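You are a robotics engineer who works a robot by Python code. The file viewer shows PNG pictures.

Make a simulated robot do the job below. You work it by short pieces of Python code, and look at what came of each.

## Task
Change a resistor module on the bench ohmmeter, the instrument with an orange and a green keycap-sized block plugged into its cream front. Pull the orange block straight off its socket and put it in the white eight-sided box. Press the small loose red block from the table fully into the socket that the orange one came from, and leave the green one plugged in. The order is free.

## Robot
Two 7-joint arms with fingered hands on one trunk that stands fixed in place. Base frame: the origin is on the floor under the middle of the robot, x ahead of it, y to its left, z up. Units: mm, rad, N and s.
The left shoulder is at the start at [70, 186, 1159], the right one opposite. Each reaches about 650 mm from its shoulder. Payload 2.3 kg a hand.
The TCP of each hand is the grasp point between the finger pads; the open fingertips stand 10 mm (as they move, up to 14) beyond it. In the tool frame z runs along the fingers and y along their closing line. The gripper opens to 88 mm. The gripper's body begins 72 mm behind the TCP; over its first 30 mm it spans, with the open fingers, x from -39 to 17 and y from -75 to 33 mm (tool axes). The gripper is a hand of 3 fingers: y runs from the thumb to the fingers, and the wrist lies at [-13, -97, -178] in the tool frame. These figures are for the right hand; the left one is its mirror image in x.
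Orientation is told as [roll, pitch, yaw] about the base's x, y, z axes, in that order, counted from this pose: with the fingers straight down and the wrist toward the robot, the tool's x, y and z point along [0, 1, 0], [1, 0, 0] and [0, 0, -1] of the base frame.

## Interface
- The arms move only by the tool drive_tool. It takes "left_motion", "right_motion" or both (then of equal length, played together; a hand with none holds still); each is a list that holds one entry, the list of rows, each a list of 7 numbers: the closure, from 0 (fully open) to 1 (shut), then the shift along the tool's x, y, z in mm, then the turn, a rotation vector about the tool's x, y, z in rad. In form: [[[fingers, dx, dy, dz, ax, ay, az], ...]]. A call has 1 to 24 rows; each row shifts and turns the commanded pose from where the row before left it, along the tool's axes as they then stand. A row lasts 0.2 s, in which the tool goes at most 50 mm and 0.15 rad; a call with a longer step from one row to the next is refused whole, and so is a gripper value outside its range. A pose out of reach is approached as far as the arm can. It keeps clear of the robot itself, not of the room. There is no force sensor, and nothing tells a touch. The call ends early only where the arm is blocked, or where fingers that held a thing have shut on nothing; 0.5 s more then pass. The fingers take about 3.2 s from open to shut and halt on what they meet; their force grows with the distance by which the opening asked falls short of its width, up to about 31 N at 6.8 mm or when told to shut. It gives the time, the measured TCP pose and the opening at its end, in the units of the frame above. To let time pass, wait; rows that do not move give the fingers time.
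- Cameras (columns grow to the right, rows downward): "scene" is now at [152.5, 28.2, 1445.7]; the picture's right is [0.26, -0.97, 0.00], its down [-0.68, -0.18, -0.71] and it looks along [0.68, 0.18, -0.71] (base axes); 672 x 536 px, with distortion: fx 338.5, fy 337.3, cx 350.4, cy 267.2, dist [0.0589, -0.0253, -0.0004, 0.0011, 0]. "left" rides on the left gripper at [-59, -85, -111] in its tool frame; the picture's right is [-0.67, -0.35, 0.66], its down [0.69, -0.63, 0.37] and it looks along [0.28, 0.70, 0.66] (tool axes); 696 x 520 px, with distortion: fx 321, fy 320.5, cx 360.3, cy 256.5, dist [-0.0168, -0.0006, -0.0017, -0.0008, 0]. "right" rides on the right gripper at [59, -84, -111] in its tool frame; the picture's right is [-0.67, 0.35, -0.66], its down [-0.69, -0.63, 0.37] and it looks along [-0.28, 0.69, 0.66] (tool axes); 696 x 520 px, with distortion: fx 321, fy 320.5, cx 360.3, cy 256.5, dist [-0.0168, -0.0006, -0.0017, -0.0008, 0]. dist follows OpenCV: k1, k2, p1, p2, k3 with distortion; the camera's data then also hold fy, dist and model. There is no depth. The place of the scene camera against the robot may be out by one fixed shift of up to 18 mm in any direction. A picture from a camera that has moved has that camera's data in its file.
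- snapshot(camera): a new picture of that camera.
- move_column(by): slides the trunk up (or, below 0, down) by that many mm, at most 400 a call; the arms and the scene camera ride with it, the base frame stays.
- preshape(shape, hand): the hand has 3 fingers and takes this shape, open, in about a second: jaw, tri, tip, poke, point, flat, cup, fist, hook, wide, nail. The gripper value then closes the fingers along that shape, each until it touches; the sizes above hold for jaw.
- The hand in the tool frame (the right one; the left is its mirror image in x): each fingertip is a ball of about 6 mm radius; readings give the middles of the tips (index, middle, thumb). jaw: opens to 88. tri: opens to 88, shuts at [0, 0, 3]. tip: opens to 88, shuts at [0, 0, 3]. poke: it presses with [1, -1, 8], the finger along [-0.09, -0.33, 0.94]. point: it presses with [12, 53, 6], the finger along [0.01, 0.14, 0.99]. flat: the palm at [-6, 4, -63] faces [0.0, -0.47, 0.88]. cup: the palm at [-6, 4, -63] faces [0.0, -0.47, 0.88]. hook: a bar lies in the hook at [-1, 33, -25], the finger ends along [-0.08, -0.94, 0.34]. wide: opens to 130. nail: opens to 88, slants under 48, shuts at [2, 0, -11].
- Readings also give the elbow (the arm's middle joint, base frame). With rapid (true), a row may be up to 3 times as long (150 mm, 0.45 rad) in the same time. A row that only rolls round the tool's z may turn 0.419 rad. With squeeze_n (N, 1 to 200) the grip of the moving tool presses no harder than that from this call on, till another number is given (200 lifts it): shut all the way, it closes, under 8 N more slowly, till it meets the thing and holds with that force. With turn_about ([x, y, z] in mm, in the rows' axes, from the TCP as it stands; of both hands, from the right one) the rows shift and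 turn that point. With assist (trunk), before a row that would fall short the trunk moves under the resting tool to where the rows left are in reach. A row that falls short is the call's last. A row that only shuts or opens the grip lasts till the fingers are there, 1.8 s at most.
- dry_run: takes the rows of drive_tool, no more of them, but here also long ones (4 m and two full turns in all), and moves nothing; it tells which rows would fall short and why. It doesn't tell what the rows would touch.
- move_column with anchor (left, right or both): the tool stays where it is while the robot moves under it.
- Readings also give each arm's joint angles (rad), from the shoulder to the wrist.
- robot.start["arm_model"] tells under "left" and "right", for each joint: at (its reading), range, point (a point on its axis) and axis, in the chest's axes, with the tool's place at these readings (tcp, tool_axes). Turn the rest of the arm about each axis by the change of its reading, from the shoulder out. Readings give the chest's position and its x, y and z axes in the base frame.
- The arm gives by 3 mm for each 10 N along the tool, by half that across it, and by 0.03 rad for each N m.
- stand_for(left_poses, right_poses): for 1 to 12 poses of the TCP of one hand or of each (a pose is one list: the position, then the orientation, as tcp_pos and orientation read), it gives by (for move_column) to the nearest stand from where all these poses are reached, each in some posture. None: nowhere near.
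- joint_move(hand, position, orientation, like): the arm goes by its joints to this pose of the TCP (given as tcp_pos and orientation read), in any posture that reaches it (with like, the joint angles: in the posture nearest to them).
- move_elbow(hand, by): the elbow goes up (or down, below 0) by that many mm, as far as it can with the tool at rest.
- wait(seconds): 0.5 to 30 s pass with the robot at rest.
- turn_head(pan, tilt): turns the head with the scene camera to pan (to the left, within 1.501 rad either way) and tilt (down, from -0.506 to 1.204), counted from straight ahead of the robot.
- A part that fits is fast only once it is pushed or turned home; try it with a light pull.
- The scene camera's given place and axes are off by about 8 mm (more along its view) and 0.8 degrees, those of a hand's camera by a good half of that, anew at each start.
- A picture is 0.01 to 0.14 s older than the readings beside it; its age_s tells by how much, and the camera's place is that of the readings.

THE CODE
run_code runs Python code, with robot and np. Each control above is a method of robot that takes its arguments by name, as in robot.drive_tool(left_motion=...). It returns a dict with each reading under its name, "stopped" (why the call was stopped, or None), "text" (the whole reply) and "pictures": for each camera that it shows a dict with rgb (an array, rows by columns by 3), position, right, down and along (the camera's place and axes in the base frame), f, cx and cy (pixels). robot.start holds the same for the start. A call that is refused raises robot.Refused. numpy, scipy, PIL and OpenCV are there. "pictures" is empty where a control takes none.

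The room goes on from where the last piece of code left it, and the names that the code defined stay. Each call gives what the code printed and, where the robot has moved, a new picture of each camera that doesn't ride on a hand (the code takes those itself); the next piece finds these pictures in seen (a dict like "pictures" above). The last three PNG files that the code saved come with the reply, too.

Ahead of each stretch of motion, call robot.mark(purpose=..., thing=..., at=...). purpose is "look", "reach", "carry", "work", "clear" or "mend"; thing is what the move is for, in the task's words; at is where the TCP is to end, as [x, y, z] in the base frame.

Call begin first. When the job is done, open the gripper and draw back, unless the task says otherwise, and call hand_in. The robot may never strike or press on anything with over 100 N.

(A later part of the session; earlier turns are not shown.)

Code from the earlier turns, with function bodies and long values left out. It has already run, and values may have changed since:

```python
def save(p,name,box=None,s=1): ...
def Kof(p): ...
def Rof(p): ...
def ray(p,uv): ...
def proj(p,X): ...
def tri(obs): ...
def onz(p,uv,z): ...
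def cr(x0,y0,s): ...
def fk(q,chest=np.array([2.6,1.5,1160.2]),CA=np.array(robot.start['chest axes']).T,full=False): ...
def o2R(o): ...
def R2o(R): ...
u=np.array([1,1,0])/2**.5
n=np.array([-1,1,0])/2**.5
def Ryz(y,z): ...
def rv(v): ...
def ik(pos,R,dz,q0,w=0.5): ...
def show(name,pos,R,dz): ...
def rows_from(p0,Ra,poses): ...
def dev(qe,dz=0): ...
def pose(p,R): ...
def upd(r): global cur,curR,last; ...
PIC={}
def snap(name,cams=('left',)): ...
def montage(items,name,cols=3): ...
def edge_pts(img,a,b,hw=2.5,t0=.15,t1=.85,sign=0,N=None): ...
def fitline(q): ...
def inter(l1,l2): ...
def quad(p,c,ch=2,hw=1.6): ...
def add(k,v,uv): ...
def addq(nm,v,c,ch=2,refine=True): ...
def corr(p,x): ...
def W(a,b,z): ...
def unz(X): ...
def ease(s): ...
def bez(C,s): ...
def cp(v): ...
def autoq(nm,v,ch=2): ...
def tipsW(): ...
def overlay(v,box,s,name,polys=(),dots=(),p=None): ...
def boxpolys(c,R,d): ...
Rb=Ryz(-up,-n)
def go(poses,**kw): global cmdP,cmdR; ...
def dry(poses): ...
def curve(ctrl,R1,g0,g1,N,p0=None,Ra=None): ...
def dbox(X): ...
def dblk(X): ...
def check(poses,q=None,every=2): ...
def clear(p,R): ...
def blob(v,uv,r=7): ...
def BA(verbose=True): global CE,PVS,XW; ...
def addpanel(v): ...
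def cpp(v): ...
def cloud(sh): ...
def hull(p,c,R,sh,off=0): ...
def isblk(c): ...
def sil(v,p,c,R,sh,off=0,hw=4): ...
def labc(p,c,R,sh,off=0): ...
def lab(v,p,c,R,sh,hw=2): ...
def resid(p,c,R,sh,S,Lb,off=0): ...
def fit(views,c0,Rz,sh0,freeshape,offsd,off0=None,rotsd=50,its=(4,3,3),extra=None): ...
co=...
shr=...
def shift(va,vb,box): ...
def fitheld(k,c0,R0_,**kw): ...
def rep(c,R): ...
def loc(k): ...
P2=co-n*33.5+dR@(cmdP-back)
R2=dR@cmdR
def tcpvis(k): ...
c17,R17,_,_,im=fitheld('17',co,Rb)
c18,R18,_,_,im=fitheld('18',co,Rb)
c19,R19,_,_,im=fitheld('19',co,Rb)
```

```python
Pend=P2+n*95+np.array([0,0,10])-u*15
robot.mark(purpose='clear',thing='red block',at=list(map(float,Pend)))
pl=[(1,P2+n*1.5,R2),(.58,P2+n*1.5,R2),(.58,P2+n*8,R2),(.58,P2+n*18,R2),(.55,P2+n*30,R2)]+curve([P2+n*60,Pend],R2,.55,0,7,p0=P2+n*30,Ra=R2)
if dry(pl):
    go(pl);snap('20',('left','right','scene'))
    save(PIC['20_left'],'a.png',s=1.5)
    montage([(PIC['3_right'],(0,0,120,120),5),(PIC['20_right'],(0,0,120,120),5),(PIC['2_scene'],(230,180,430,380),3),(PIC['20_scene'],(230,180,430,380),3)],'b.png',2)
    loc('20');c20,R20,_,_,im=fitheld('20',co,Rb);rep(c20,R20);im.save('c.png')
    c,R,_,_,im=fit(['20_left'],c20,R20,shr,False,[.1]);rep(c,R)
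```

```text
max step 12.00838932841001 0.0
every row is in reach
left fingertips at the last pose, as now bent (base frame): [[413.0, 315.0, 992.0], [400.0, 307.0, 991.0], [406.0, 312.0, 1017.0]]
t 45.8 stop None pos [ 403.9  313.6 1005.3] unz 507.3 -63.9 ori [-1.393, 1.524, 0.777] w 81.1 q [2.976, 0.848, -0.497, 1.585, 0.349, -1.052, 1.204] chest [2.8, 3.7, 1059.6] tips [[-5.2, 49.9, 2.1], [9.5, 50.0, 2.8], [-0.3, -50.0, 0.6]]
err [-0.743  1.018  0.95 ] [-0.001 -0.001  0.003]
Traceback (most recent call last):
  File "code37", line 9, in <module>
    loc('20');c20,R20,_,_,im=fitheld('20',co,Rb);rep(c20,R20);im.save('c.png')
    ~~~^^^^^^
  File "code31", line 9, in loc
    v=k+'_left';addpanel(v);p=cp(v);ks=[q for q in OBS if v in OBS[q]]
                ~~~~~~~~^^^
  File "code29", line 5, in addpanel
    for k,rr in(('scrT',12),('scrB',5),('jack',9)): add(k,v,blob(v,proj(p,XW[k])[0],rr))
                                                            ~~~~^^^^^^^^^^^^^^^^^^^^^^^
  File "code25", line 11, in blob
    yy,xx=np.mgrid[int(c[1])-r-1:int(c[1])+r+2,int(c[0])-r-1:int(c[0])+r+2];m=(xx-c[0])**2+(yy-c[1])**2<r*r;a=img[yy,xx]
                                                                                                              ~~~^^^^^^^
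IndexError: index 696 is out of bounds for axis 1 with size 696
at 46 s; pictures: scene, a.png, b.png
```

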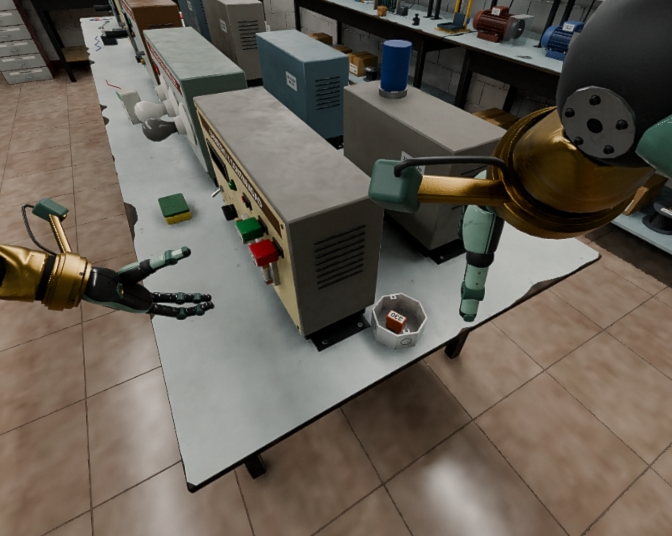

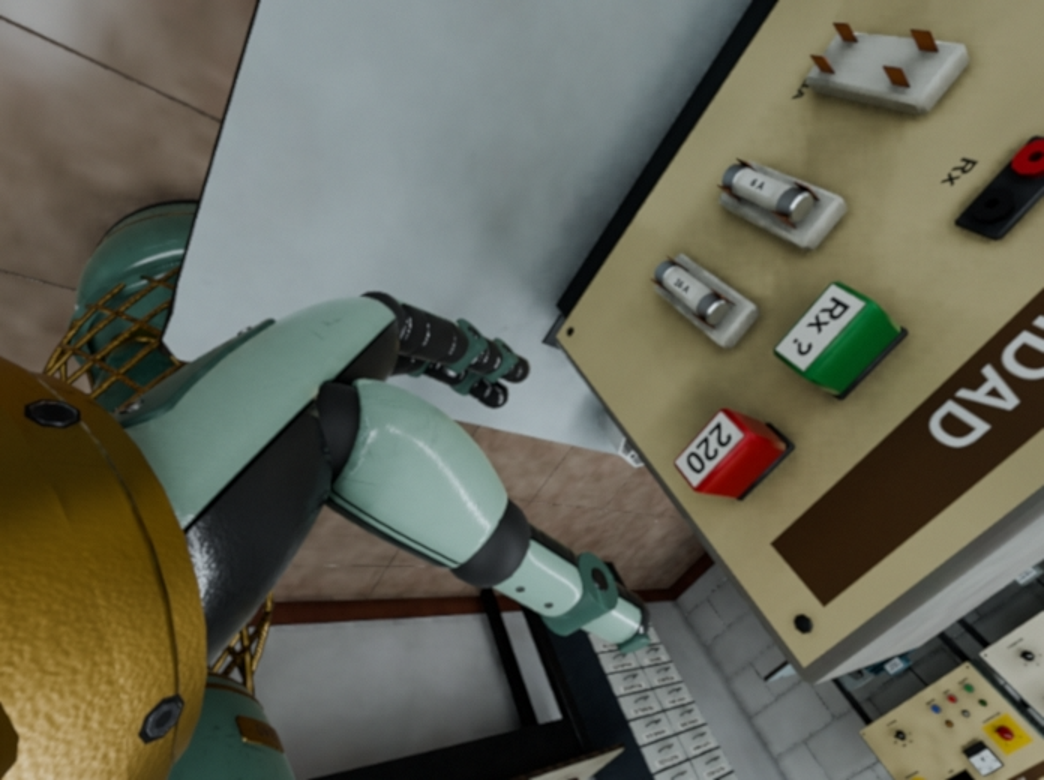

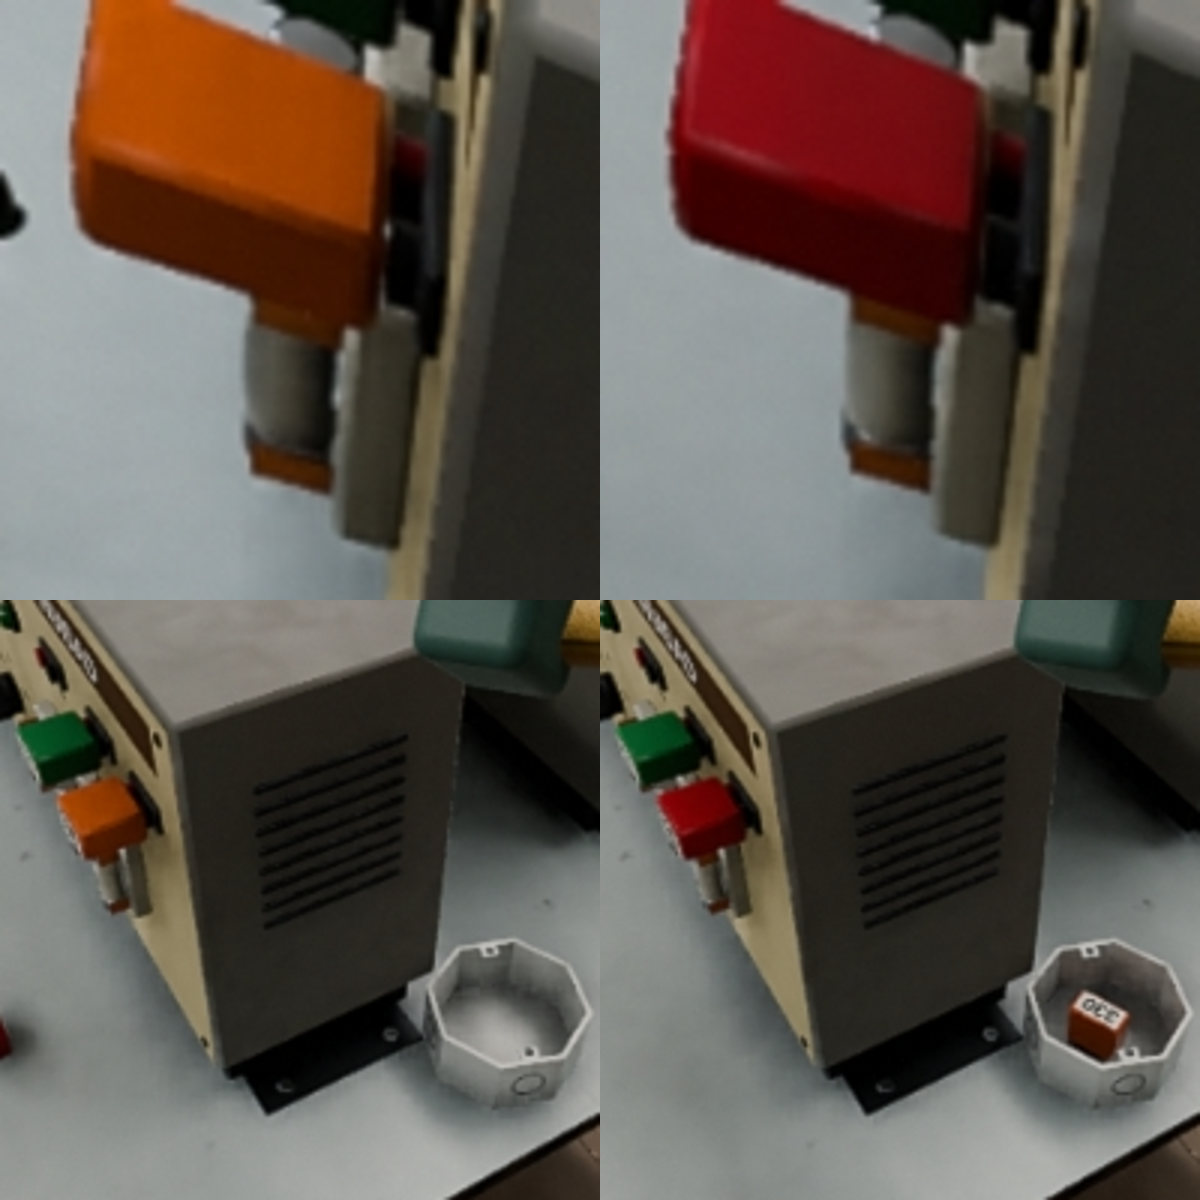

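Request:
hand_in()

```text
Handed in.
```

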